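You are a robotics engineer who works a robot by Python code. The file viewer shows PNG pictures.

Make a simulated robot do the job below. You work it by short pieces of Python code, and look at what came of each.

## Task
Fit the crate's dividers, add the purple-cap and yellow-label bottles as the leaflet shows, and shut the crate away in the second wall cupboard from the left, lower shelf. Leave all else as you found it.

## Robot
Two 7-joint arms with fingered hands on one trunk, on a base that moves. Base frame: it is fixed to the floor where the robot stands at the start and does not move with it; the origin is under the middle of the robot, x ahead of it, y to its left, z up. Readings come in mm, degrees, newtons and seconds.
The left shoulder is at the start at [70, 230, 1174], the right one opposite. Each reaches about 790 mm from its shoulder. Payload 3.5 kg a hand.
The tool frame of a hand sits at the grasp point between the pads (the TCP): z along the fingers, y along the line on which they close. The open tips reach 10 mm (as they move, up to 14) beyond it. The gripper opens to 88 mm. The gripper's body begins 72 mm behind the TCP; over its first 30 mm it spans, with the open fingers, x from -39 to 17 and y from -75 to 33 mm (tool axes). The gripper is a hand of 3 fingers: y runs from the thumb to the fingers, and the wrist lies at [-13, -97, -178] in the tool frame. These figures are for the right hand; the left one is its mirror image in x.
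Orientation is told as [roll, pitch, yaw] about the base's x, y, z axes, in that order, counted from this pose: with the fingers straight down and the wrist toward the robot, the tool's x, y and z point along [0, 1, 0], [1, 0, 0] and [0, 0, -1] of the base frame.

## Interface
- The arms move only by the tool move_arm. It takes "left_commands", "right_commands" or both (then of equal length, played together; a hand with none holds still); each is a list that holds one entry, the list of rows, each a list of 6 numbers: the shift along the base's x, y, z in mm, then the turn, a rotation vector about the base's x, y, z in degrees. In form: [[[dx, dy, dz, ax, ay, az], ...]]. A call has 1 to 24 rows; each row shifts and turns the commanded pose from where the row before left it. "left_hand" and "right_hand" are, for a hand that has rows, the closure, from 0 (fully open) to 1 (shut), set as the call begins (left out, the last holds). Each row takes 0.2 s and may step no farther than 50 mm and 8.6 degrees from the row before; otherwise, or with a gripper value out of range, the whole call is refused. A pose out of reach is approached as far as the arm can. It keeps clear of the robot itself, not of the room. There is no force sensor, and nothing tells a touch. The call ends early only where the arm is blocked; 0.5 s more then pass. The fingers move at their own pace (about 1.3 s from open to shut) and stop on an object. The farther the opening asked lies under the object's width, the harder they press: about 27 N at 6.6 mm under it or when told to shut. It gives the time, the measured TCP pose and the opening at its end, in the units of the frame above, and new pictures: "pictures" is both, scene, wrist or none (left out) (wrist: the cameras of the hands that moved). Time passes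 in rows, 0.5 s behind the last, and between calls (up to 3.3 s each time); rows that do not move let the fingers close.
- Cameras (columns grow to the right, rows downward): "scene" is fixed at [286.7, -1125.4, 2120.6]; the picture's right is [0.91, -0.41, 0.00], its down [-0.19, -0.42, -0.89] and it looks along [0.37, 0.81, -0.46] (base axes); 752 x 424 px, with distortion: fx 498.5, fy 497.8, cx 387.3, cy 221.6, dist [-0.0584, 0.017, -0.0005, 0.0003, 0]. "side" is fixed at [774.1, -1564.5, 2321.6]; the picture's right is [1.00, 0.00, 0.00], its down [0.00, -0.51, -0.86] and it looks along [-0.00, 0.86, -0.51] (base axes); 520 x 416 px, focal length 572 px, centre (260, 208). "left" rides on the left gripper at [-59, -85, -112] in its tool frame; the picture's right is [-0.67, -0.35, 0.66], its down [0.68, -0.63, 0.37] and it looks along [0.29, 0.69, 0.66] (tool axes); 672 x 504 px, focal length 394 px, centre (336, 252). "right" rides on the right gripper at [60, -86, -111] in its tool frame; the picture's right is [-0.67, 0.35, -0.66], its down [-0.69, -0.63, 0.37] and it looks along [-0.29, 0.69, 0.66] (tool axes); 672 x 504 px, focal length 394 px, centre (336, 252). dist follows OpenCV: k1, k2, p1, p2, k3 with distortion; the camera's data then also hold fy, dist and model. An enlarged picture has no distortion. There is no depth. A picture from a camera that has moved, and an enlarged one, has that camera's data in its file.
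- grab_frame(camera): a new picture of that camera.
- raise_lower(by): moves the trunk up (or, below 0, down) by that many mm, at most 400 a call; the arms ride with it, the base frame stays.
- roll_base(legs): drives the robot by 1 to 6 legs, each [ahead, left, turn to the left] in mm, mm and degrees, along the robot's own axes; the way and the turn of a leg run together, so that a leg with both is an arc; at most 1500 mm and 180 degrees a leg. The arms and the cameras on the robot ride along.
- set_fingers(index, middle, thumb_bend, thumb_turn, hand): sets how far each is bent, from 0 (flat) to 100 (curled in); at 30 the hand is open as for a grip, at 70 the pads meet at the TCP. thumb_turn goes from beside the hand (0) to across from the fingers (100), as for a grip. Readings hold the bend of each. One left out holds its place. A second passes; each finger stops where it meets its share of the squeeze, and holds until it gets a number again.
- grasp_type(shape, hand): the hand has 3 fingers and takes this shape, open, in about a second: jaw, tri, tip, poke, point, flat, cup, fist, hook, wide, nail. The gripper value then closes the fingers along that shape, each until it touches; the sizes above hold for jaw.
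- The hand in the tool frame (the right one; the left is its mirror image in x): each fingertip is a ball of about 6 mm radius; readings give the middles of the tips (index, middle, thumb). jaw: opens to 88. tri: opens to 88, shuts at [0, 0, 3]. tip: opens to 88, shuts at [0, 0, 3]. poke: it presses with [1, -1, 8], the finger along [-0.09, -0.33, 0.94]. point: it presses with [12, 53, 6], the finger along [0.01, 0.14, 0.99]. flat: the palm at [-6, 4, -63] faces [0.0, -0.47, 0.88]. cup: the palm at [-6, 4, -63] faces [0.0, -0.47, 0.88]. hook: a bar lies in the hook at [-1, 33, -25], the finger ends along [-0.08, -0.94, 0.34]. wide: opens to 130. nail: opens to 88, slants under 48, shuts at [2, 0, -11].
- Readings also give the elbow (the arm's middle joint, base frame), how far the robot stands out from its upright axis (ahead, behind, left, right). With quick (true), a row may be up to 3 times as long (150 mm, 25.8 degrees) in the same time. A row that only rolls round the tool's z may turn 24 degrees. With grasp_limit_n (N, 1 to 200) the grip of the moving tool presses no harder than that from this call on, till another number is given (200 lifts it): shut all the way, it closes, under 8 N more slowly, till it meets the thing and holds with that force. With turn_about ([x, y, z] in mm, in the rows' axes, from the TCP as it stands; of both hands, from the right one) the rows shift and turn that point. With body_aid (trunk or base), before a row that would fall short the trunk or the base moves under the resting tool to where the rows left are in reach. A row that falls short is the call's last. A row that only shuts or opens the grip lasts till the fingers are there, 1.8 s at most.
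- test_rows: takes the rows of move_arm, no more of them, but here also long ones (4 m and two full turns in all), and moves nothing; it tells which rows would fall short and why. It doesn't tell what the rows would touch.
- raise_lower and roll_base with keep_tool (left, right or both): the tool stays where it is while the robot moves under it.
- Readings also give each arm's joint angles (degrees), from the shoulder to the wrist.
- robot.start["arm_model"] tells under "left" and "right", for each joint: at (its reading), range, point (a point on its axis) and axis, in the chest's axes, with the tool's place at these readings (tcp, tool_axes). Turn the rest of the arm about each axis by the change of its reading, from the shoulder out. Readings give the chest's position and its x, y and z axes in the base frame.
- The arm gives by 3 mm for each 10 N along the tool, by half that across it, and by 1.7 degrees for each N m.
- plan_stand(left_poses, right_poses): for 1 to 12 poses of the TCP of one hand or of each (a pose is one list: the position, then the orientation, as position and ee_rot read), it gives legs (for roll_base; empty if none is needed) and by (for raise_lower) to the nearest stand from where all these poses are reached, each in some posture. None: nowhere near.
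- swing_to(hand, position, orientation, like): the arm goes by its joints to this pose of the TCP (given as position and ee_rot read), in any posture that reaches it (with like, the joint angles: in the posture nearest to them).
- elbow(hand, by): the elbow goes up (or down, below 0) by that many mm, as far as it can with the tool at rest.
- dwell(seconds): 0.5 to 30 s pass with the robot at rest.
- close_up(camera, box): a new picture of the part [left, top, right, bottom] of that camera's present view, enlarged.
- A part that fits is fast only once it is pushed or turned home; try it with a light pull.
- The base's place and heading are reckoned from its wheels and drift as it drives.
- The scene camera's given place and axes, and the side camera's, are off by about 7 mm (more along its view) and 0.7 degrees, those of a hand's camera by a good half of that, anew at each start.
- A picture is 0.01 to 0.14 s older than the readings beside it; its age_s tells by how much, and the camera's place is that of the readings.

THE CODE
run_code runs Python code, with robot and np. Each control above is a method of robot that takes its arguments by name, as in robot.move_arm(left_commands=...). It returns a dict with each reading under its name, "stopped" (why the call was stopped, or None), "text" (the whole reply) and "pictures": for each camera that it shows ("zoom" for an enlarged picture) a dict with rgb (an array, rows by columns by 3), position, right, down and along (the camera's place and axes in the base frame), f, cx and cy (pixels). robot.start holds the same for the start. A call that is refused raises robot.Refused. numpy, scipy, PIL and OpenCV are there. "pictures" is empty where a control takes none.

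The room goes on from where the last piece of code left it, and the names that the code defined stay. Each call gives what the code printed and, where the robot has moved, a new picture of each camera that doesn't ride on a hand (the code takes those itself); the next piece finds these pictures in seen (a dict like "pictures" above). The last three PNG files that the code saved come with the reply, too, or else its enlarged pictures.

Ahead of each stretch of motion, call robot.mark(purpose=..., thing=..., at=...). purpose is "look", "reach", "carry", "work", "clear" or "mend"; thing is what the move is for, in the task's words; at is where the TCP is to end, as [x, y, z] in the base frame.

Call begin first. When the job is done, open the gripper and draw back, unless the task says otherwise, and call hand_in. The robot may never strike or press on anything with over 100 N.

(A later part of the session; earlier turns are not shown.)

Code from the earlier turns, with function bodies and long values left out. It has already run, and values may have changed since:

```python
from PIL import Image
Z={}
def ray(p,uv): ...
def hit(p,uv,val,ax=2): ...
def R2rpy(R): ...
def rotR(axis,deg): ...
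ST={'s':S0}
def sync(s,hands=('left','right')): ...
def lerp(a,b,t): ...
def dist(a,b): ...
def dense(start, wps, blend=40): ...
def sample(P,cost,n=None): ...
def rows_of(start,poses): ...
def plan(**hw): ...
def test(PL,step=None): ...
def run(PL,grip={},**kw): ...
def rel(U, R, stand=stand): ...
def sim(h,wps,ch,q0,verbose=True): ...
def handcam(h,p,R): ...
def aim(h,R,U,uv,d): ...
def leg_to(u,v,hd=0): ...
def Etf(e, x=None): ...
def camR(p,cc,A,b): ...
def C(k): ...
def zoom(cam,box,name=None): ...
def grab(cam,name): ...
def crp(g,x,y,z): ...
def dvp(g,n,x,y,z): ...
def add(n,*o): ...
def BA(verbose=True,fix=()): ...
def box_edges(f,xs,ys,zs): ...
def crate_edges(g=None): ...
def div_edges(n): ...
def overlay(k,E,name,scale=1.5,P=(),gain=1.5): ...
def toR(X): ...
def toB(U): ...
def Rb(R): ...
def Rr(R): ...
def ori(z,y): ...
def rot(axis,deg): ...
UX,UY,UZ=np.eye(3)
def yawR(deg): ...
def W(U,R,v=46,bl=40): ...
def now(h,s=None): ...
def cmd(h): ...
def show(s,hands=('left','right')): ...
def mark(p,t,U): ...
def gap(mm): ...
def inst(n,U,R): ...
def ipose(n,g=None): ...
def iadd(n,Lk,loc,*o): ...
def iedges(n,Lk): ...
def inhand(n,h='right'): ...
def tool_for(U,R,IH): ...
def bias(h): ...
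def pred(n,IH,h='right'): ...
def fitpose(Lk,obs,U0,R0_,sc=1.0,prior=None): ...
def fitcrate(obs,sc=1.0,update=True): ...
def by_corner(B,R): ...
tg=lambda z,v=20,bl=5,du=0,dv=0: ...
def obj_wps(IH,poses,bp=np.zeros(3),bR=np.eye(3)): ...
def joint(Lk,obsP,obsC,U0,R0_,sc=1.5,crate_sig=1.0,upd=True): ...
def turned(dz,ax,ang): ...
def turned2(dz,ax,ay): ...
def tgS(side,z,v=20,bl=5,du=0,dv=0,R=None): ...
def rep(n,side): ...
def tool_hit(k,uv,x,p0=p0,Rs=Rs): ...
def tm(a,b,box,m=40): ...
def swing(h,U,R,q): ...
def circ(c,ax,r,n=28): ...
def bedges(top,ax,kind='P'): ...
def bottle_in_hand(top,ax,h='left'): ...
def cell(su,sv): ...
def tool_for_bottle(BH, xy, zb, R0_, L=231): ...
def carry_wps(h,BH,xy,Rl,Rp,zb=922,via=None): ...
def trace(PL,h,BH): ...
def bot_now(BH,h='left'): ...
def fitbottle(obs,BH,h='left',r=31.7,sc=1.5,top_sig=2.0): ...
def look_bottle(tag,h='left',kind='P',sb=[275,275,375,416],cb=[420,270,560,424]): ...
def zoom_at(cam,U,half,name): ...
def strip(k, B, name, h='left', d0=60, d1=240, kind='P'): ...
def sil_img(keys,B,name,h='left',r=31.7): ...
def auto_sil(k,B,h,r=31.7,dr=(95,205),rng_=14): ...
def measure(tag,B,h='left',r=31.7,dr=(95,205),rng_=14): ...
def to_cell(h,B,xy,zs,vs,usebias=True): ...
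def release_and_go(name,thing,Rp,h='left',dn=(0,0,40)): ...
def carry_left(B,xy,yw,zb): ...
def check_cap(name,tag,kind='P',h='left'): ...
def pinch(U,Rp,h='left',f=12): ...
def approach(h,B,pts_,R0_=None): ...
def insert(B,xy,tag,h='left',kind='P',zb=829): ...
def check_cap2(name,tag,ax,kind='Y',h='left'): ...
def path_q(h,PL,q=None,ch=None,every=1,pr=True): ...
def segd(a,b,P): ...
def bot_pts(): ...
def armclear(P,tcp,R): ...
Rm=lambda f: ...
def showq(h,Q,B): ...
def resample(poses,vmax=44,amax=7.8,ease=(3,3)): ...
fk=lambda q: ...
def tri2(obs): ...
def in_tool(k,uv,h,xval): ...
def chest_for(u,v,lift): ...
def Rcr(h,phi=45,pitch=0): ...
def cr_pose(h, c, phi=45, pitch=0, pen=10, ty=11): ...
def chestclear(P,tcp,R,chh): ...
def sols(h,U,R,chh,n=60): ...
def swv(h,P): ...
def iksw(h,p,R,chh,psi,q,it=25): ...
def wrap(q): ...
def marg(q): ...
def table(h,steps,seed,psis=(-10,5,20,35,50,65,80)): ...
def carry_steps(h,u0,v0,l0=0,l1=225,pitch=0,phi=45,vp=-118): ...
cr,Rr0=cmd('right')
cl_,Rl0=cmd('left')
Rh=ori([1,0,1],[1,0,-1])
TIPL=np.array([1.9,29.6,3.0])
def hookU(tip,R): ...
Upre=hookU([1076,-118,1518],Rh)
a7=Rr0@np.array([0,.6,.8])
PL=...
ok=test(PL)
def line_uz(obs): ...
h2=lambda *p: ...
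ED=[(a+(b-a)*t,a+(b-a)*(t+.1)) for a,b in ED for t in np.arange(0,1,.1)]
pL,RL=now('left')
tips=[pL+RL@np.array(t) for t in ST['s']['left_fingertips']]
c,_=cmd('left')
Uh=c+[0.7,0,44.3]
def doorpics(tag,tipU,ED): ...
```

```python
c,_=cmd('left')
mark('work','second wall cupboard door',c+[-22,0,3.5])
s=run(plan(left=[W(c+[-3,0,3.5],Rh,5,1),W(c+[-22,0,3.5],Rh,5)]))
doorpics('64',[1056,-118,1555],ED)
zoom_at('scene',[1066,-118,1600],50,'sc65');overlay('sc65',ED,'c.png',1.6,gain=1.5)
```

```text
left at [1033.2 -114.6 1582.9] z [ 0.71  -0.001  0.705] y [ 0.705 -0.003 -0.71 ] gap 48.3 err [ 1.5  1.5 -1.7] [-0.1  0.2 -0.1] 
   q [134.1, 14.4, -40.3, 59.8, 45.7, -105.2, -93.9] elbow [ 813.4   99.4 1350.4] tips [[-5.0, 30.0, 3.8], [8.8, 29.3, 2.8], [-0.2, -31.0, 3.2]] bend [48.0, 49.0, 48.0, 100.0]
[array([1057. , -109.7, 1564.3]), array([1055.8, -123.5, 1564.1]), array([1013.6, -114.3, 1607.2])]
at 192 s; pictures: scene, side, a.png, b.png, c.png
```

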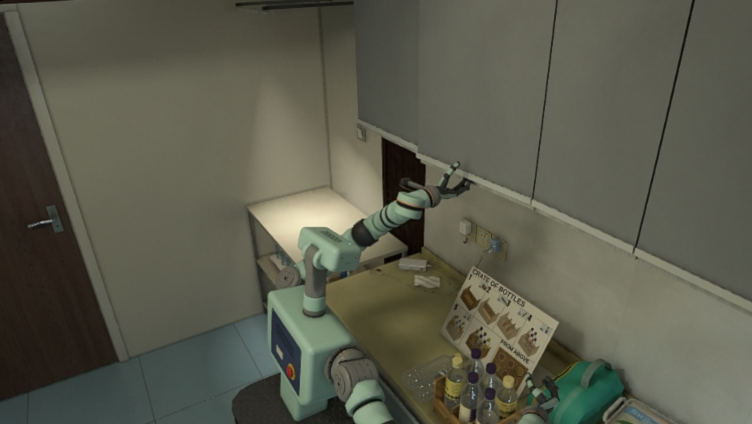

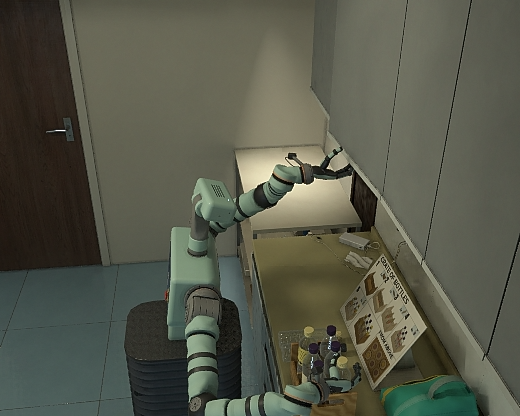

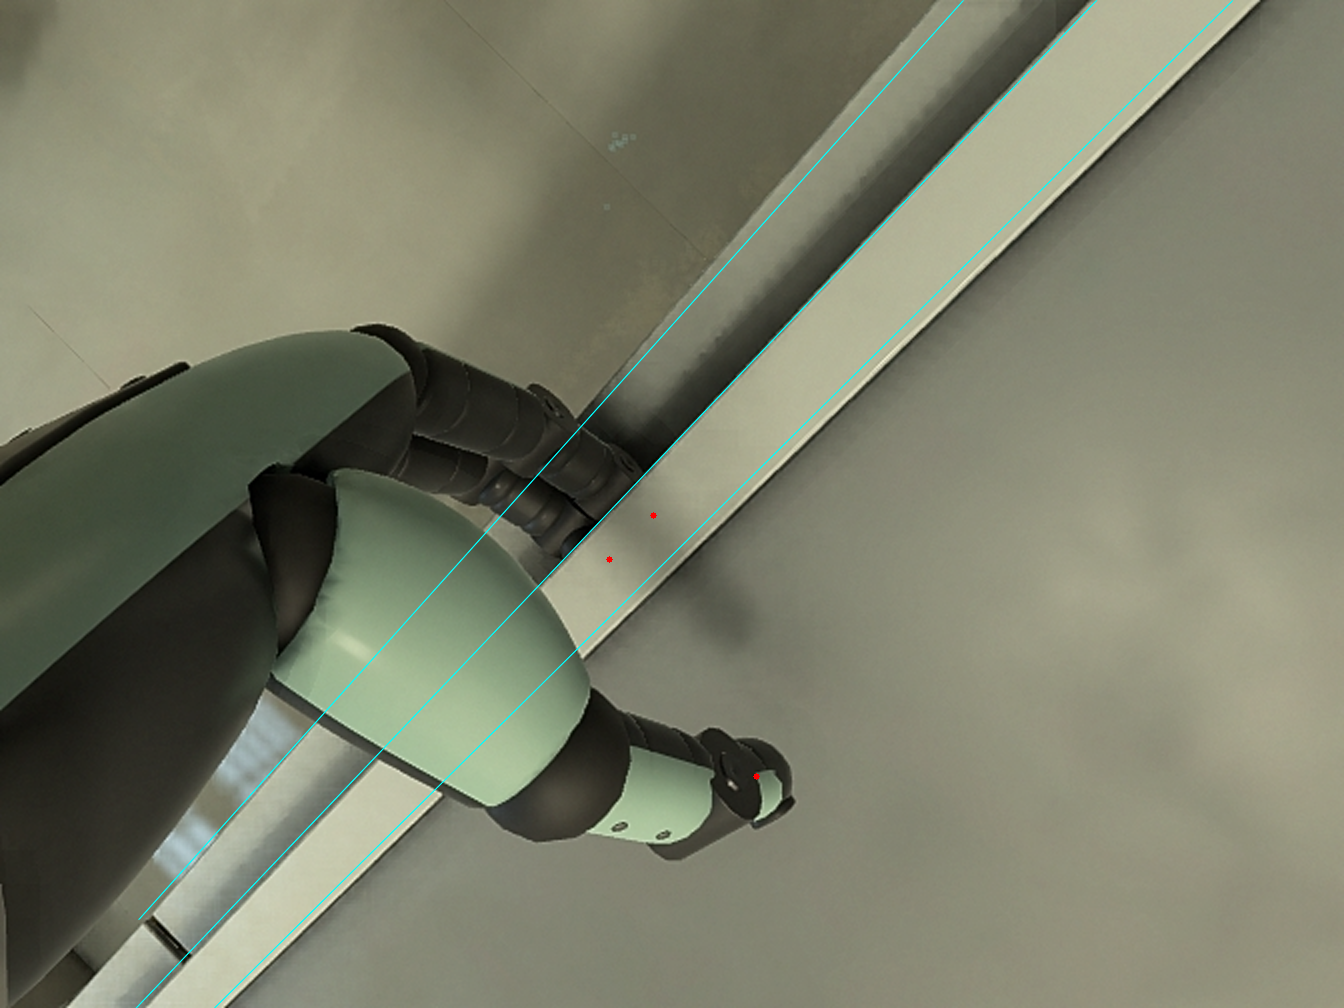

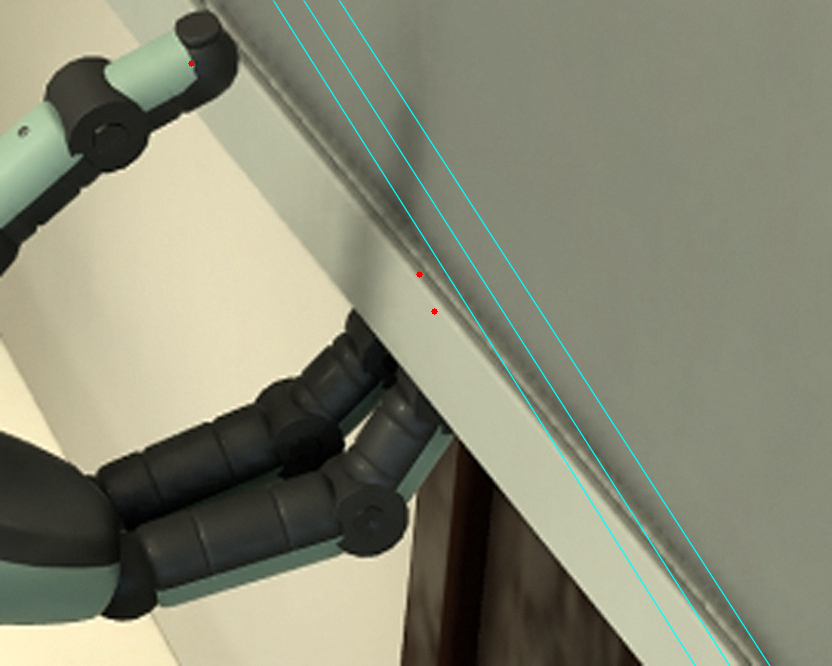

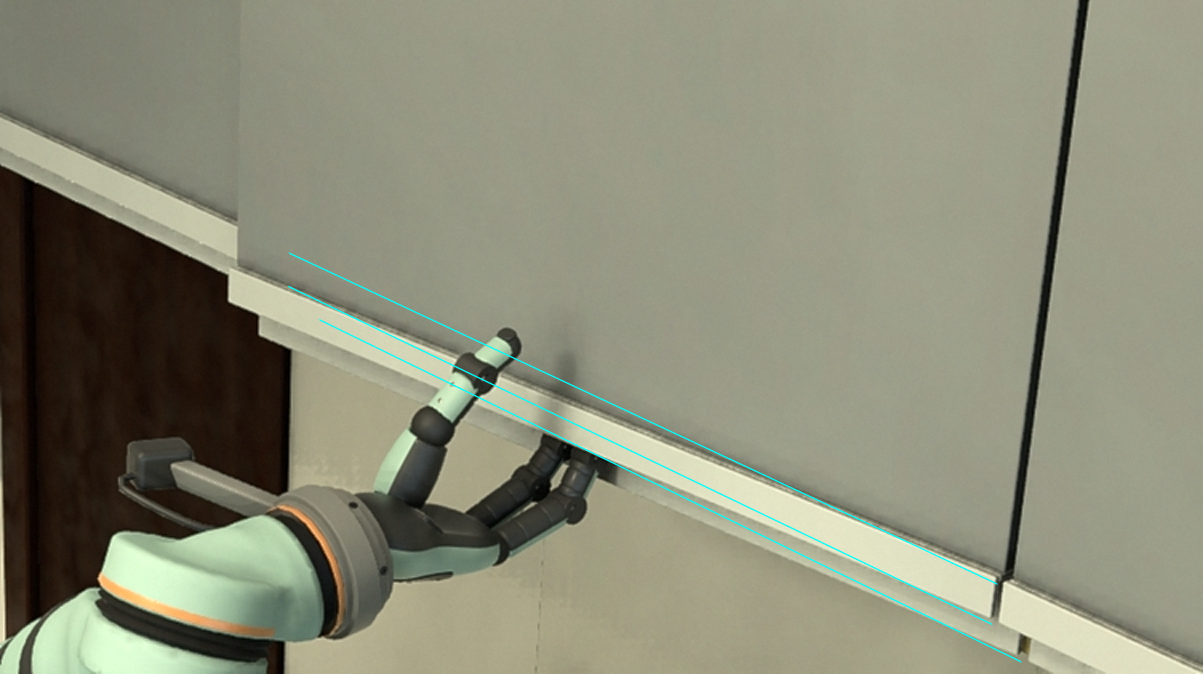

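```python
c,_=cmd('left');tip0=c+Rh@TIPL;print(tip0)
w=[]
for du,yw,v in[(-25,5,12),(-55,12,16),(-86,19,12)]:
    R=rot(UZ,yw)@Rh;w.append(W(hookU(tip0+[du,0,0],R),R,v,10))
PL=plan(left=w);ok=test(PL);o=path_q('left',PL,every=2)
if ok:
    mark('work','second wall cupboard door',toR(w[-1][0]))
    s=run(PL)
    zoom_at('scene',[990,-118,1580],55,'sc66');overlay('sc66',ED,'a.png',1.7,gain=1.5)
    zoom_at('side',[990,-118,1580],55,'si66');overlay('si66',ED,'b.png',2,gain=1.4)
    zoom_at('scene',[1070,-352,1555],12,'sc67');overlay('sc67',[],'c.png',1.4,gain=1.5)
```

```text
[1054.7 -118.  1565.8]
9 rows: every row is in reach
left fingertips at the last pose, as now bent (base frame): [[972.0, 16.0, 1566.0], [977.0, 3.0, 1566.0], [935.0, -8.0, 1608.0]]
[1027. -116. 1585.] z [0.7 0.  0.7] elb [ 815.   92. 1349.] wr [ 833. -133. 1527.] [ 134.   14.  -41.   59.   46. -107.  -93.] 0
[1004. -118. 1585.] z [0.7 0.1 0.7] elb [ 806.   77. 1352.] wr [ 812. -150. 1527.] [ 136.   11.  -40.   59.   46. -115.  -89.] 0
[ 980. -121. 1585.] z [0.7 0.1 0.7] elb [ 792.   58. 1355.] wr [ 792. -171. 1527.] [ 139.    8.  -39.   56.   47. -124.  -85.] 0
[ 960. -122. 1585.] z [0.7 0.2 0.7] elb [ 780.   43. 1356.] wr [ 777. -188. 1527.] [ 141.    4.  -38.   53.   47. -131.  -81.] 0
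[ 946. -124. 1585.] z [0.7 0.2 0.7] elb [ 770.   31. 1355.] wr [ 767. -199. 1527.] [ 143.    2.  -36.   50.   46. -135.  -80.] 0
left at [ 946.4 -124.8 1583.9] z [0.668 0.227 0.708] y [ 0.671  0.228 -0.706] gap 47.2 err [ 0.1 -1.1 -0.7] [ 0.  -0.1 -0.2] 
   q [151.7, 10.9, -62.8, 51.8, 74.8, -131.4, -68.4] elbow [ 745.7   61.1 1395.9] tips [[-5.2, 29.2, 3.8], [8.8, 29.3, 2.8], [-0.2, -31.0, 3.2]] bend [49.0, 49.0, 48.0, 100.0]
at 195 s; pictures: scene, side, a.png, b.png, c.png
```

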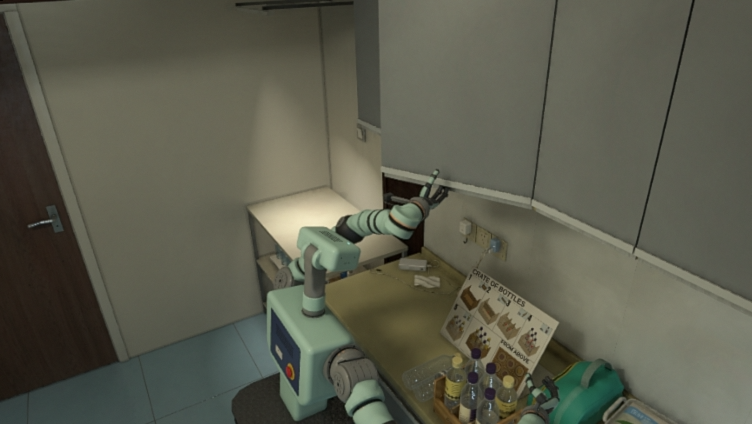

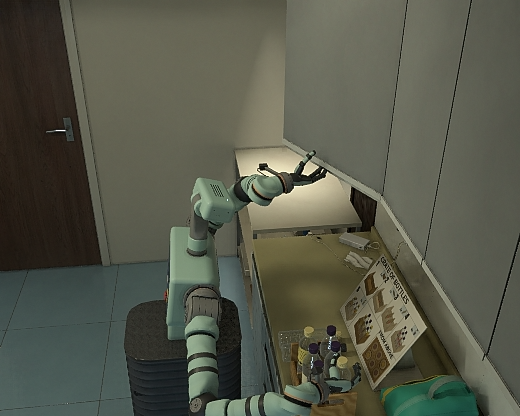

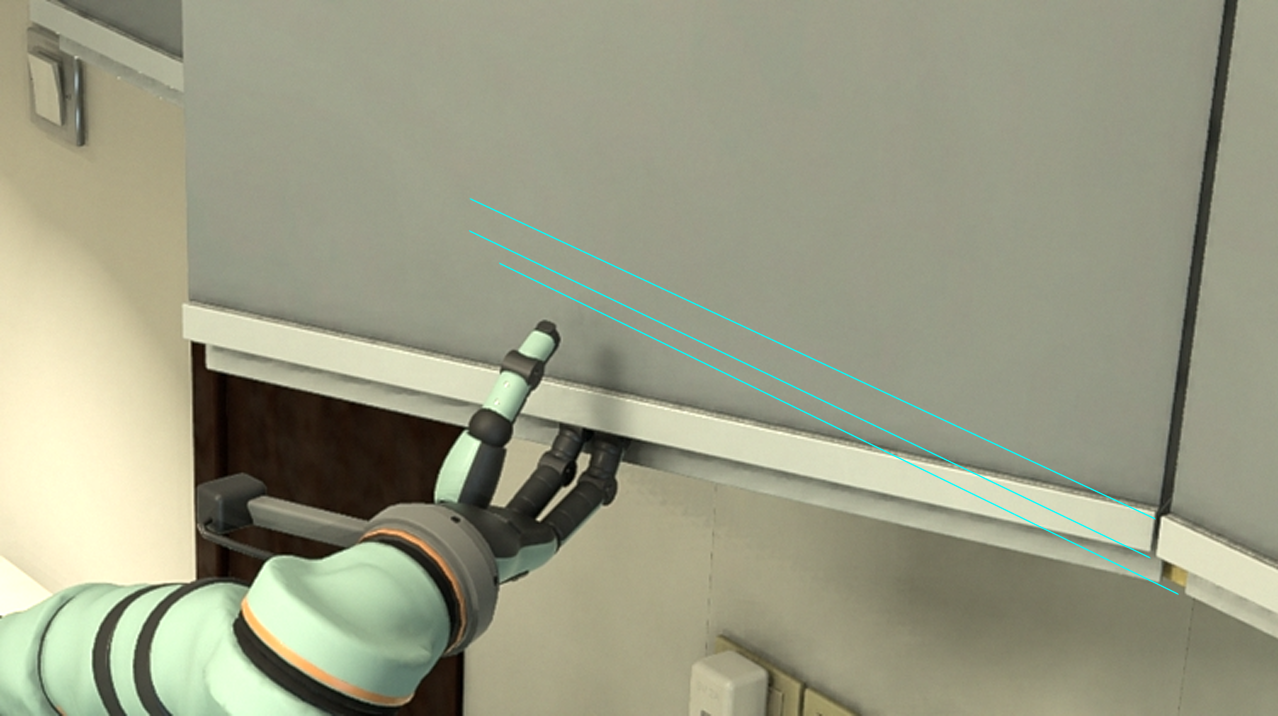

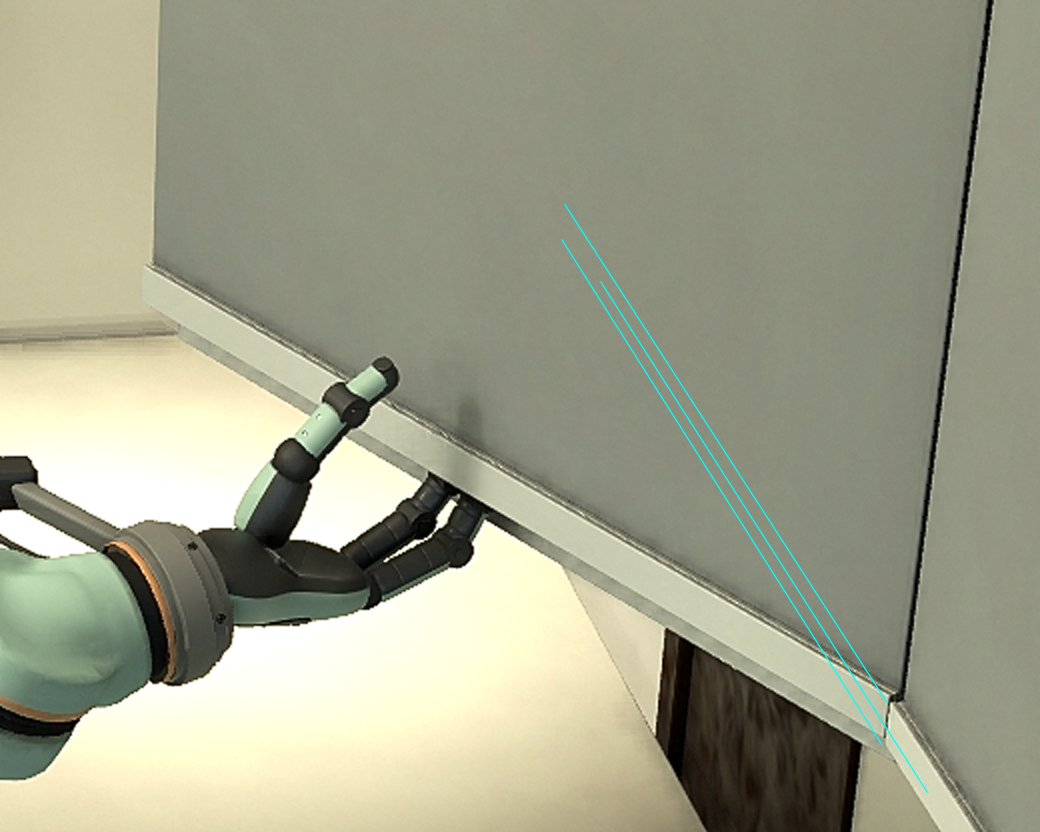

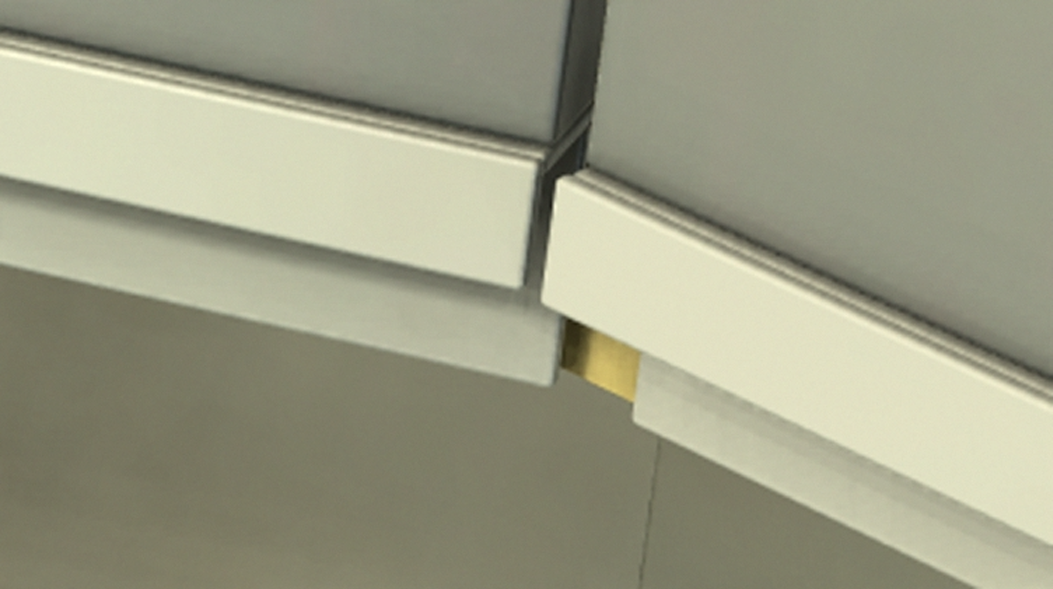

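```python
A,r1=tri2([('sc66',(183/1.7,303/1.7)),('si66',(144/2,266/2))]);Bp,r2=tri2([('sc66',(1156/1.7,517/1.7)),('si66',(889/2,700/2))])
print(A,r1,Bp,r2,np.linalg.norm(A-Bp),np.degrees(np.arctan2(Bp[0]-A[0],A[1]-Bp[1])))
print(hit(C('sc67'),np.array([553,385])/1.4,1535.5,2),hit(C('sc67'),np.array([634,420])/1.4,1535.5,2),hit(C('sc67'),np.array([540,160])/1.4,1574,2),hit(C('sc67'),np.array([557,180])/1.4,1574,2))
PV=np.array([1069.,-350.])
def doorpt(th,r,d,z):
    t=np.radians(th);p=PV+r*np.array([-np.sin(t),np.cos(t)])+d*np.array([np.cos(t),np.sin(t)]);return np.r_[p,z]
def Rtilt(yaw,t):
    t=np.radians(t);return rot(UZ,yaw)@ori([np.sin(t),0,np.cos(t)],[np.cos(t),0,-np.sin(t)])
HP=[((-5,29.6,3),7),((9,29.6,3),7),((-5,38,-7),7),((9,41,-7),7.5),((-5,43,-25),8),((9,48,-28),8),((-5,30,-58),10),((12,27,-62),10),((0,-31,3),7),((-2,-33,-20),8.5),((-8,-33,-40),11),((-5,-25,-68),17),((5,0,-72),20),((8,-30,-90),22),((13,-58,-122),44),((13,-97,-178),52),((-59,-85,-118),20)]
def door_clear(U,R,th,h='left'):
    t=np.radians(th);e=np.array([-np.sin(t),np.cos(t),0]);n=np.array([np.cos(t),np.sin(t),0]);o=[]
    for p,r in HP:
        p=np.array(p,float)*([1,1,1] if h=='left' else [-1,1,1]);X=U+R@p-np.r_[PV,0];L=np.array([X@e,X@n,X[2]])
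        bx=lambda lo,hi:np.linalg.norm(np.maximum(np.maximum(np.array(lo)-L,L-np.array(hi)),0))
        o.append(min(bx([0,-2,1571],[466,21,2300]),bx([0,18,1534],[466,21,1571]),bx([0,-2,1556],[466,1,1571]))-r)
    return np.array(o)
def cup_clear(U,R,h='left'):
    o=[]
    for p,r in HP:
        p=np.array(p,float)*([1,1,1] if h=='left' else [-1,1,1]);X=U+R@p
        o.append(np.linalg.norm(np.maximum([(1091 if -350<X[1]<115 else 1066)-X[0],1533-X[2]],0))-r)
    return min(o)
c,Rc=cmd('left');tipc=c+Rc@TIPL;print(tipc)
T=lambda tip,yaw,t,v,bl:W(hookU(tip,Rtilt(yaw,t)),Rtilt(yaw,t),v,bl)
w=[T(tipc+[0,0,-20],19,45,14,6),T(tipc+[-3,3,-54],5,36,30,15),T([975,-100,1500],-35,14,40,30),T(doorpt(25,250,62,1512),-70,8,40,20),T(doorpt(25,255,58,1562),-74,8,24,12)]
PL=plan(left=w);test(PL);o=path_q('left',PL,every=2)
for a,b in PL['left']:
    d=door_clear(toR(a),Rr(b),25);print(round(d.min()),d.argmin(),round(cup_clear(toR(a),Rr(b))),end=' | ')
```

```text
[ 866.1   68.  1574.4] [0.4, 0.4] [1067.8 -351.6 1573.9] [0.1, 0.1] 465.5249781875443 25.671253235374838
[1087.7 -341.  1535.5] [1088.7 -354.  1535.5] [1072.2 -347.5 1574. ] [1069.4 -352.9 1574. ]
[ 968.7 -118.  1565.8]
18 rows: every row is in reach
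left fingertips at the last pose, as now bent (base frame): [[1022.0, 41.0, 1563.0], [1009.0, 36.0, 1562.0], [994.0, 94.0, 1570.0]]
[ 946. -124. 1579.] z [0.7 0.2 0.7] elb [ 750.   58. 1394.] wr [ 767. -199. 1521.] [ 150.   11.  -62.   53.   75. -133.  -67.] 0
[ 944. -120. 1550.] z [0.6 0.2 0.8] elb [ 780.   93. 1388.] wr [ 762. -178. 1481.] [ 145.   17.  -62.   72.   76. -138.  -58.] 0
[ 940. -114. 1526.] z [0.6 0.  0.8] elb [ 804.  140. 1381.] wr [ 760. -139. 1437.] [ 139.   26.  -64.   90.   69. -131.  -55.] 0
[ 944. -103. 1519.] z [ 0.5 -0.1  0.9] elb [ 824.  189. 1366.] wr [ 775.  -91. 1408.] [ 133.   34.  -65.  103.   52. -114.  -57.] 0
[ 948.  -92. 1511.] z [ 0.3 -0.1  0.9] elb [ 838.  235. 1341.] wr [ 801.  -48. 1379.] [126.  41. -65. 111.  33. -95. -58.] 0
[ 955.  -81. 1505.] z [ 0.2 -0.1  1. ] elb [ 846.  273. 1313.] wr [ 837.  -11. 1356.] [119.  47. -65. 114.  12. -75. -54.] 0
[ 979.  -76. 1508.] z [ 0.1 -0.1  1. ] elb [ 853.  293. 1284.] wr [ 887.   16. 1353.] [112.  49. -62. 108. -10. -52. -44.] 0
[1004.  -70. 1512.] z [ 0.1 -0.1  1. ] elb [ 871.  289. 1235.] wr [ 942.   36. 1351.] [102.  45. -51.  99. -42. -29. -26.] 0
[1008.  -66. 1553.] z [ 0.  -0.1  1. ] elb [ 881.  265. 1223.] wr [ 961.   46. 1390.] [100.  39. -40.  90. -63. -12. -14.] 0
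[1007.  -65. 1563.] z [ 0.  -0.1  1. ] elb [ 882.  259. 1224.] wr [ 962.   47. 1401.] [100.  38. -37.  88. -66.  -9. -12.] 0
-2 1 112 | 3 0 112 | 3 0 113 | 9 0 116 | 17 0 118 | 18 0 116 | 20 0 115 | 22 0 113 | 24 0 111 | 26 1 110 | 21 8 106 | 12 8 97 | 11 8 86 | 20 8 76 | 30 1 67 | 26 1 59 | 22 3 60 | 20 5 60 |
at 195 s; pictures: scene, side
```

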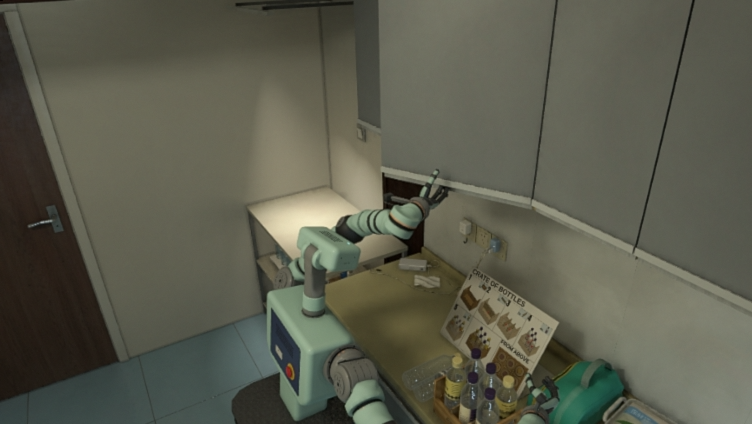

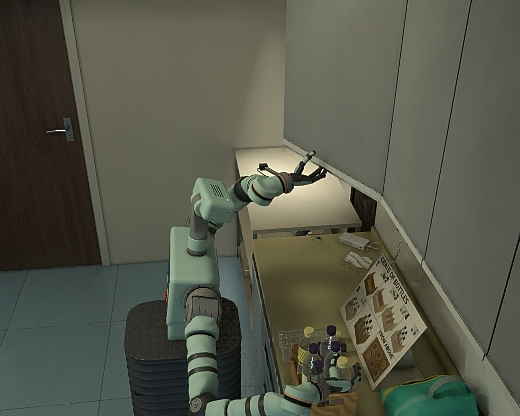

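```python
PV=np.array([1068.5,-350.])
w=[T(tipc+[0,0,-20],19,45,14,6),T(tipc+[-2,3,-62],8,40,32,15),T([978,-105,1487],-32,28,42,30),T(doorpt(25.7,245,60,1497),-70,24,36,20)]
PL=plan(left=w);ok=test(PL);o=path_q('left',PL,every=2)
dd=[door_clear(toR(a),Rr(b),25.7).min() for a,b in PL['left']];print(np.round(dd))
if ok and min(dd[3:])>7:
    mark('reach','second wall cupboard door',toR(w[-1][0]))
    s=run(PL)
    def door_edges(th): return [(doorpt(th,0,-1.5,z),doorpt(th,465,-1.5,z)) for z in(1556.5,1574)]+[(doorpt(th,465,1,1574),doorpt(th,465,1,1900))]
    zoom_at('scene',[990,-118,1580],55,'sc68');overlay('sc68',door_edges(25.7),'a.png',1.5,gain=1.5)
    grab('left','L68');overlay('L68',[],'b.png',1.6,gain=1.5)
```

```text
15 rows: every row is in reach
left fingertips at the last pose, as now bent (base frame): [[1026.0, 34.0, 1498.0], [1013.0, 27.0, 1497.0], [996.0, 80.0, 1521.0]]
[ 946. -124. 1578.] z [0.7 0.2 0.7] elb [ 750.   58. 1394.] wr [ 767. -199. 1521.] [ 150.   11.  -62.   54.   75. -133.  -67.] 0
[ 944. -120. 1539.] z [0.7 0.1 0.7] elb [ 785.   99. 1386.] wr [ 760. -174. 1472.] [ 143.   18.  -62.   75.   78. -139.  -55.] 0
[ 945. -110. 1515.] z [ 0.6 -0.   0.8] elb [ 810.  158. 1378.] wr [ 760. -120. 1433.] [ 137.   29.  -63.   95.   69. -126.  -56.] 0
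[ 951.  -99. 1507.] z [ 0.5 -0.1  0.8] elb [ 830.  216. 1356.] wr [ 777.  -62. 1409.] [ 130.   38.  -61.  108.   53. -105.  -62.] 0
[ 957.  -89. 1499.] z [ 0.4 -0.2  0.9] elb [ 841.  268. 1324.] wr [ 807.  -10. 1388.] [121.  47. -59. 114.  36. -80. -67.] 0
[ 975.  -84. 1501.] z [ 0.3 -0.3  0.9] elb [ 845.  300. 1297.] wr [ 851.   27. 1385.] [114.  51. -56. 112.  24. -54. -71.] 0
[ 995.  -79. 1504.] z [ 0.2 -0.4  0.9] elb [ 852.  313. 1268.] wr [ 901.   55. 1384.] [107.  52. -52. 105.  11. -27. -72.] 0
[1008.  -76. 1506.] z [ 0.1 -0.4  0.9] elb [ 861.  309. 1245.] wr [ 941.   71. 1383.] [102.  49. -47.  98.   3.  -8. -74.] 0
[-0. -1.  7. 24. 25. 25. 26. 23. 19. 12.  9. 14. 24. 36. 41.]
left at [1008.   -74.6 1506.8] z [ 0.138 -0.384  0.913] y [ 0.312 -0.858 -0.408] gap 48.0 err [-0.5  1.5  0.5] [ 0.1 -0.1 -0. ] 
   q [102.8, 50.1, -48.0, 98.5, 0.9, -8.6, -71.4] elbow [ 858.4  315.5 1248.9] tips [[-4.8, 29.8, 4.1], [8.8, 29.3, 2.8], [-0.2, -31.0, 3.2]] bend [48.0, 49.0, 48.0, 100.0]
at 198 s; pictures: scene, side, a.png, b.png
```

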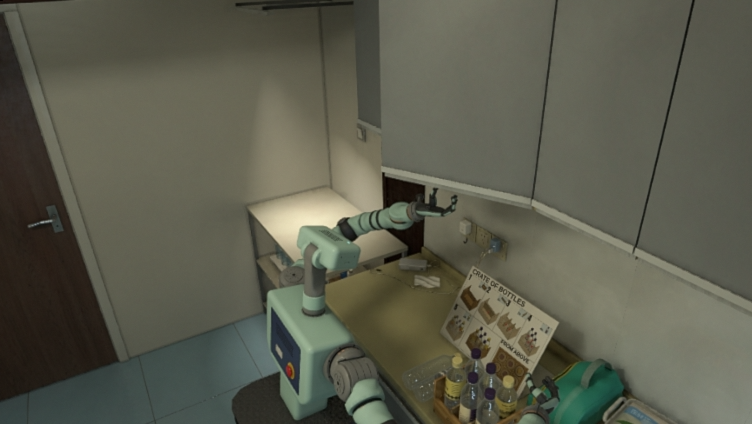

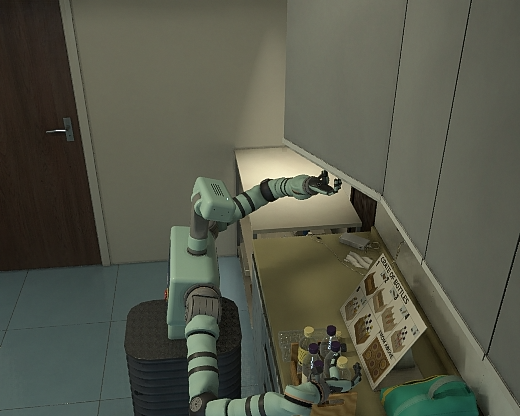

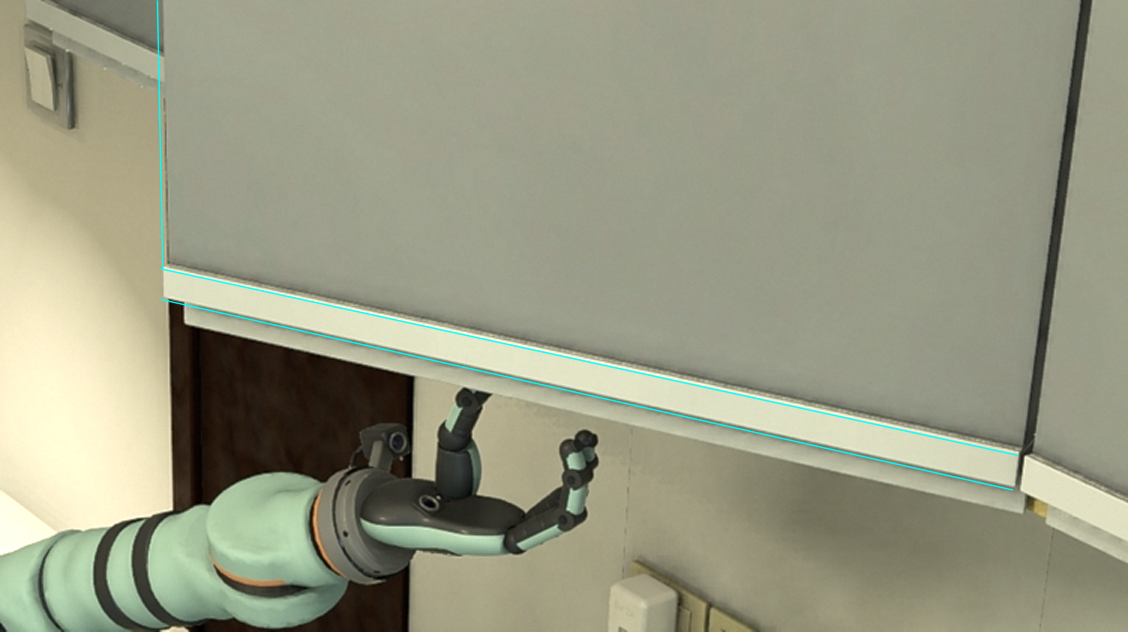

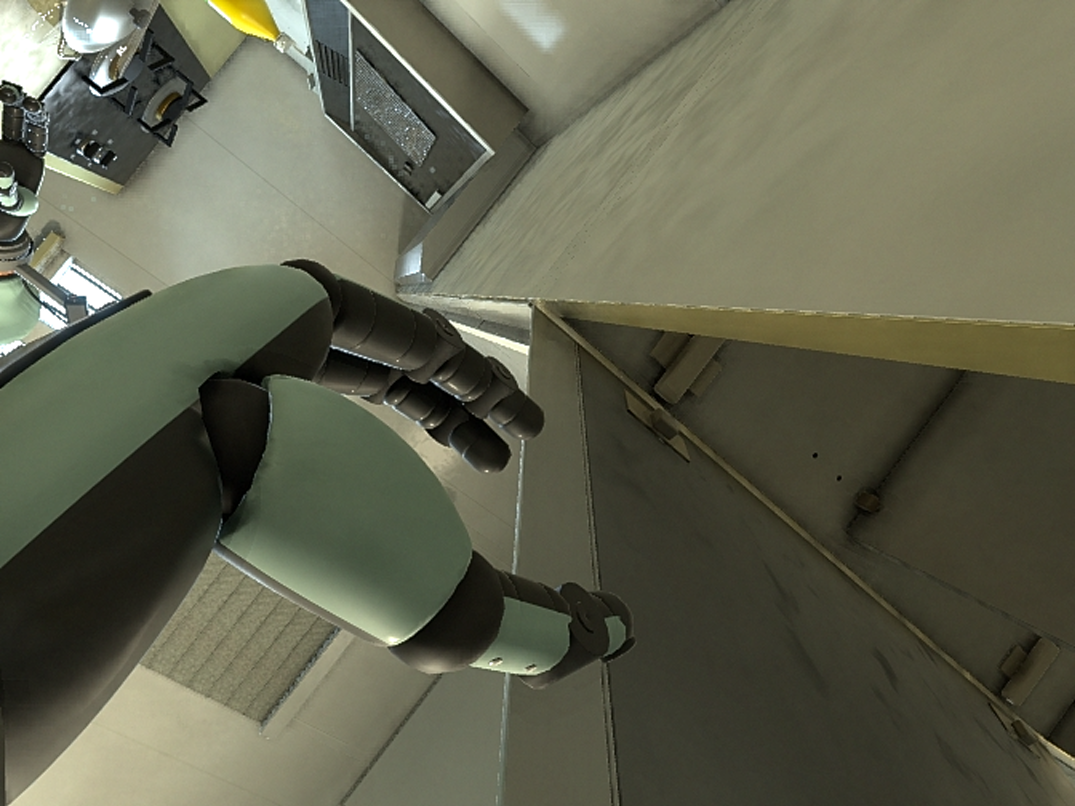

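```python
c68=C('L68');print(c68['position'])
for nm,p in[('shelf back',(965,372)),('shelf front',(848,535)),('pin',(868,500)),('hinge lo a',(660,395)),('hinge lo b',(700,340)),('hinge hi',(1020,690)),('carcass front bottom',(533,301)),('side inner front',(800,532)),('bottom top edge',(562,316))]:
    print(nm,hit(c68,np.array(p)/1.6,-334,1))
print(hit(c68,np.array((1075,382))/1.6,1091.5,0),hit(c68,np.array((1075,324))/1.6,1091.5,0),hit(c68,np.array((1000,610))/1.6,1115,0))
z=zoom('left',[340,170,672,420],'L69');overlay('L69',[],'a.png',2,gain=2.5)
from scipy.optimize import brentq
def push_pose(th,r,yaw,tilt,z,extra=0):
    R=Rtilt(yaw,tilt);f=lambda d:door_clear(hookU(doorpt(th,r,d,z),R),R,th).min()-0.01
    d=brentq(f,24,90);return hookU(doorpt(th,r,d+extra,z),R),R,d
w=[]
U1,R1,d=push_pose(25.7,245,-70,24,1556,14);w.append(W(U1,R1,24,12))
for th,r,yaw,v in[(27,245,-70,8),(32,245,-70,14),(42,243,-70,22),(52,240,-70,24),(62,236,-70,24),(72,232,-69,22),(81,228,-67,16),(87,226,-65,8)]:
    U1,R1,d=push_pose(th,r,yaw,24,1556);w.append(W(U1,R1,v,12));print(th,round(d,1),door_clear(U1,R1,th).argmin(),end=' | ')
PL=plan(left=w);ok=test(PL);o=path_q('left',PL,every=2)
```

```text
[1022.1   61.  1444.1]
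shelf back [1275.7 -334.  1851.8]
shelf front [1111.3 -334.  1855.7]
pin [1143.4 -334.  1850.6]
hinge lo a [1096.  -334.  1645.4]
hinge lo b [1143.9 -334.  1644. ]
hinge hi [1111.  -334.  2136.6]
carcass front bottom [1087.5 -334.  1532.6]
side inner front [1087.6 -334.  1815.1]
bottom top edge [1092.5 -334.  1554. ]
[1091.5  -23.7 1554.1] [1091.5  -16.  1536.3] [1115.  -218.5 1872.7]
27 36.3 3 | 32 36.8 3 | 42 37.5 3 | 52 37.9 3 | 62 38.0 3 | 72 37.9 3 | 81 37.7 3 | 87 37.4 3 | 20 rows: every row is in reach
left fingertips at the last pose, as now bent (base frame): [[882.0, -185.0, 1556.0], [869.0, -191.0, 1556.0], [847.0, -140.0, 1580.0]]
[1007.  -77. 1517.] z [ 0.1 -0.4  0.9] elb [ 858.  308. 1256.] wr [ 940.   70. 1394.] [104.  50. -49.  96.   1.  -8. -71.] 0
[ 999.  -80. 1561.] z [ 0.1 -0.4  0.9] elb [ 844.  301. 1297.] wr [ 932.   66. 1438.] [114.  51. -54.  91.   5.  -6. -69.] 0
[ 981.  -88. 1565.] z [ 0.1 -0.4  0.9] elb [ 840.  300. 1305.] wr [ 914.   59. 1442.] [116.  51. -55.  94.   7. -10. -67.] 0
[ 954. -101. 1565.] z [ 0.1 -0.4  0.9] elb [ 836.  299. 1314.] wr [ 887.   46. 1442.] [118.  52. -55.  98.   9. -16. -65.] 0
[ 917. -125. 1565.] z [ 0.1 -0.4  0.9] elb [ 833.  285. 1328.] wr [ 850.   22. 1442.] [121.  50. -56. 102.  14. -25. -64.] 0
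[ 885. -158. 1565.] z [ 0.1 -0.4  0.9] elb [ 833.  257. 1341.] wr [ 818.  -11. 1442.] [125.  45. -56. 104.  17. -33. -63.] 0
[ 861. -196. 1565.] z [ 0.1 -0.4  0.9] elb [ 834.  219. 1349.] wr [ 793.  -50. 1442.] [128.  38. -56. 102.  20. -40. -63.] 0
[ 847. -230. 1565.] z [ 0.1 -0.4  0.9] elb [ 832.  182. 1353.] wr [ 775.  -85. 1442.] [130.  31. -55.  98.  21. -45. -65.] 0
[ 839. -255. 1565.] z [ 0.2 -0.4  0.9] elb [ 829.  152. 1353.] wr [ 763. -113. 1442.] [131.  26. -54.  94.  22. -48. -66.] 0
[ 835. -271. 1565.] z [ 0.2 -0.4  0.9] elb [ 827.  133. 1350.] wr [ 756. -130. 1442.] [132.  22. -53.  91.  22. -50. -68.] 0
[ 835. -274. 1565.] z [ 0.2 -0.4  0.9] elb [ 827.  128. 1348.] wr [ 755. -134. 1442.] [132.  21. -53.  90.  23. -51. -69.] 0
at 198 s; pictures: scene, side, a.png
```

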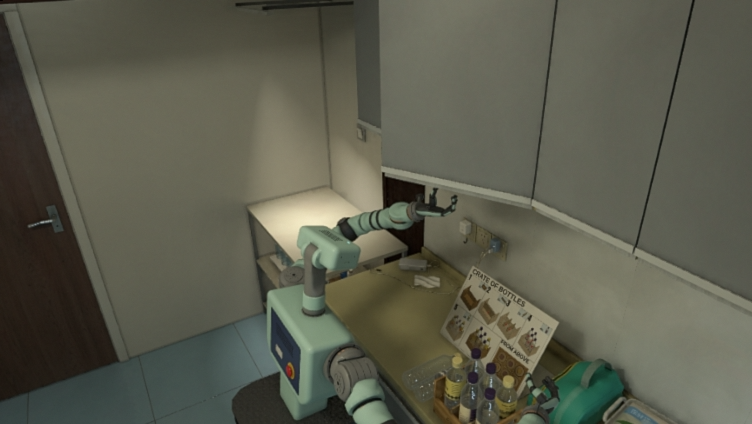

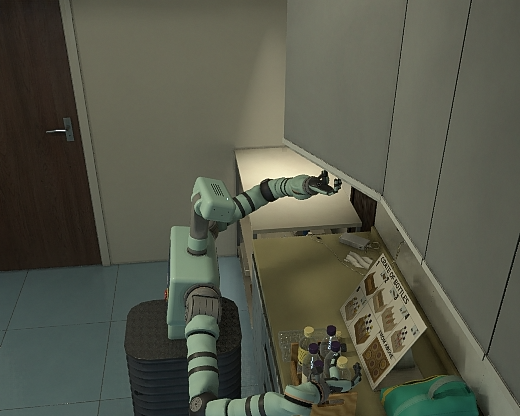

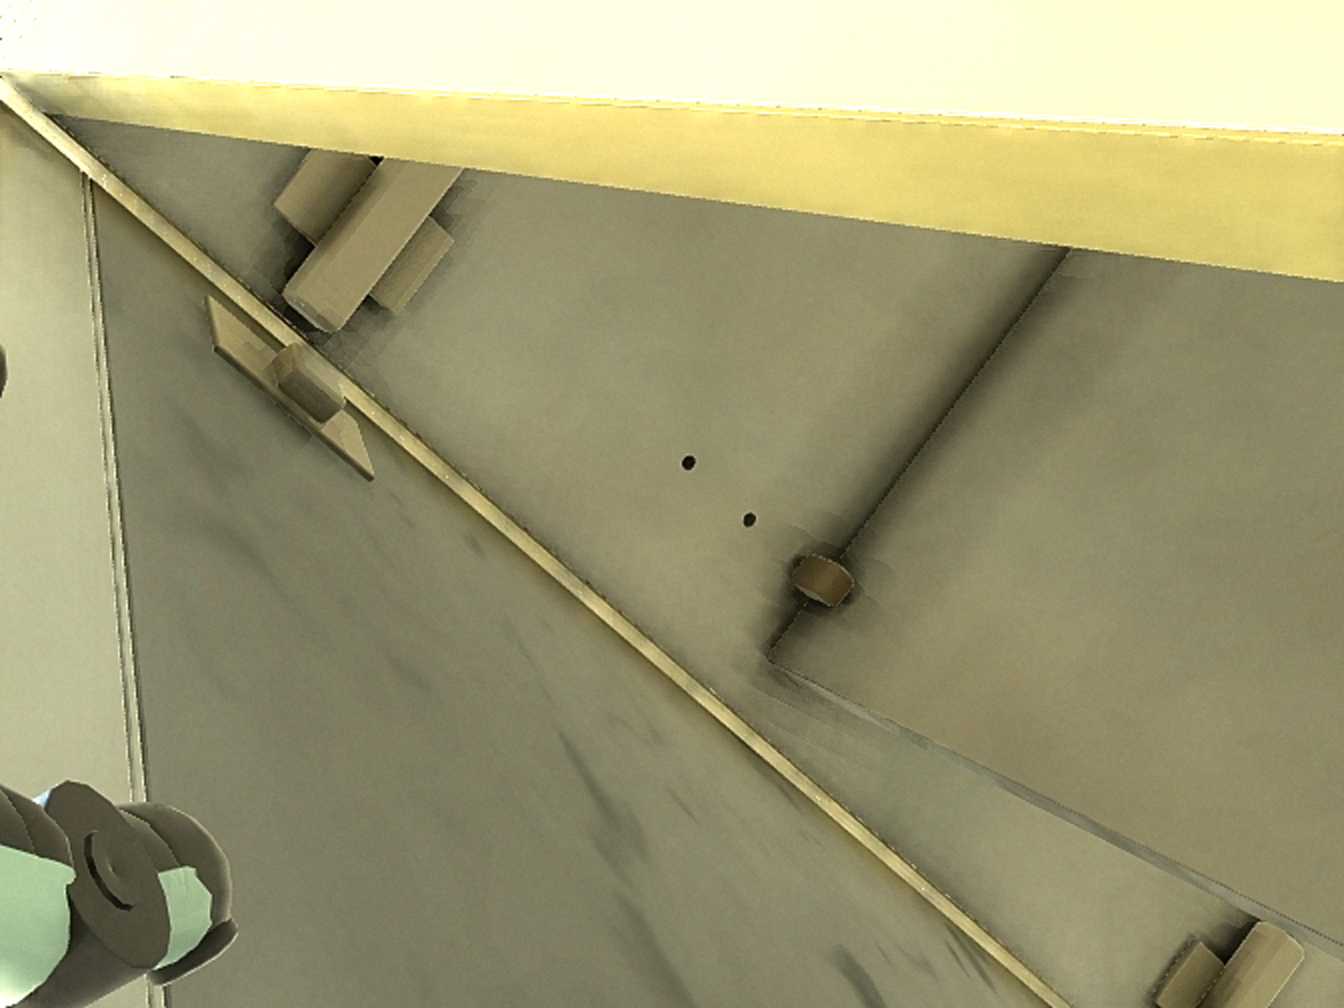

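```python
w=[]
U1,R1,d=push_pose(25.7,243,-70,24,1556,14);w.append(W(U1,R1,24,12))
for th,r,yaw,v in[(27,242,-70,8),(32,238,-70,14),(42,230,-70,22),(52,222,-71,24),(62,214,-72,24),(72,208,-72,22),(81,204,-72,16),(87,202,-72,8)]:
    U1,R1,d=push_pose(th,r,yaw,24,1556);w.append(W(U1,R1,v,12))
PL=plan(left=w);ok=test(PL);o=path_q('left',PL,every=4)
if ok:
    mark('work','second wall cupboard door',U1)
    s=run(PL)
    zoom_at('scene',[850,-360,1600],75,'sc70');overlay('sc70',door_edges(87),'a.png',1.6,gain=1.5)
    zoom_at('side',[850,-360,1600],75,'si70');overlay('si70',door_edges(87),'b.png',1.8,gain=1.4)
    grab('left','L70');overlay('L70',door_edges(87),'c.png',1.6,gain=1.8)
```

```text
19 rows: every row is in reach
left fingertips at the last pose, as now bent (base frame): [[906.0, -184.0, 1557.0], [893.0, -189.0, 1556.0], [877.0, -136.0, 1580.0]]
[1007.  -77. 1516.] z [ 0.1 -0.4  0.9] elb [ 858.  308. 1256.] wr [ 940.   70. 1393.] [104.  50. -49.  96.   1.  -8. -71.] 0
[ 984.  -91. 1565.] z [ 0.1 -0.4  0.9] elb [ 842.  297. 1305.] wr [ 917.   56. 1442.] [116.  51. -55.  93.   6.  -9. -67.] 0
[ 927. -136. 1565.] z [ 0.1 -0.4  0.9] elb [ 839.  273. 1325.] wr [ 861.   11. 1442.] [121.  47. -56.  99.  12. -23. -64.] 0
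[ 880. -211. 1565.] z [ 0.1 -0.4  0.9] elb [ 842.  205. 1339.] wr [ 818.  -62. 1442.] [126.  35. -55.  96.  15. -33. -65.] 0
[ 864. -264. 1565.] z [ 0.1 -0.4  0.9] elb [ 839.  150. 1339.] wr [ 802. -115. 1442.] [128.  25. -54.  88.  14. -35. -67.] 0
[ 862. -275. 1565.] z [ 0.1 -0.4  0.9] elb [ 838.  138. 1336.] wr [ 800. -126. 1442.] [129.  22. -54.  86.  14. -35. -68.] 0
left at [ 861.5 -274.5 1563.6] z [ 0.129 -0.391  0.911] y [ 0.285 -0.866 -0.412] gap 48.4 err [-0.3  0.5 -1.7] [0.3 0.1 0.2] 
   q [131.9, 25.0, -58.1, 87.3, 12.8, -35.8, -61.1] elbow [ 827.9  147.6 1356.4] tips [[-4.8, 29.8, 4.1], [8.5, 30.5, 3.8], [-0.2, -31.0, 3.2]] bend [48.0, 48.0, 48.0, 100.0]
at 202 s; pictures: scene, side, a.png, b.png, c.png
```

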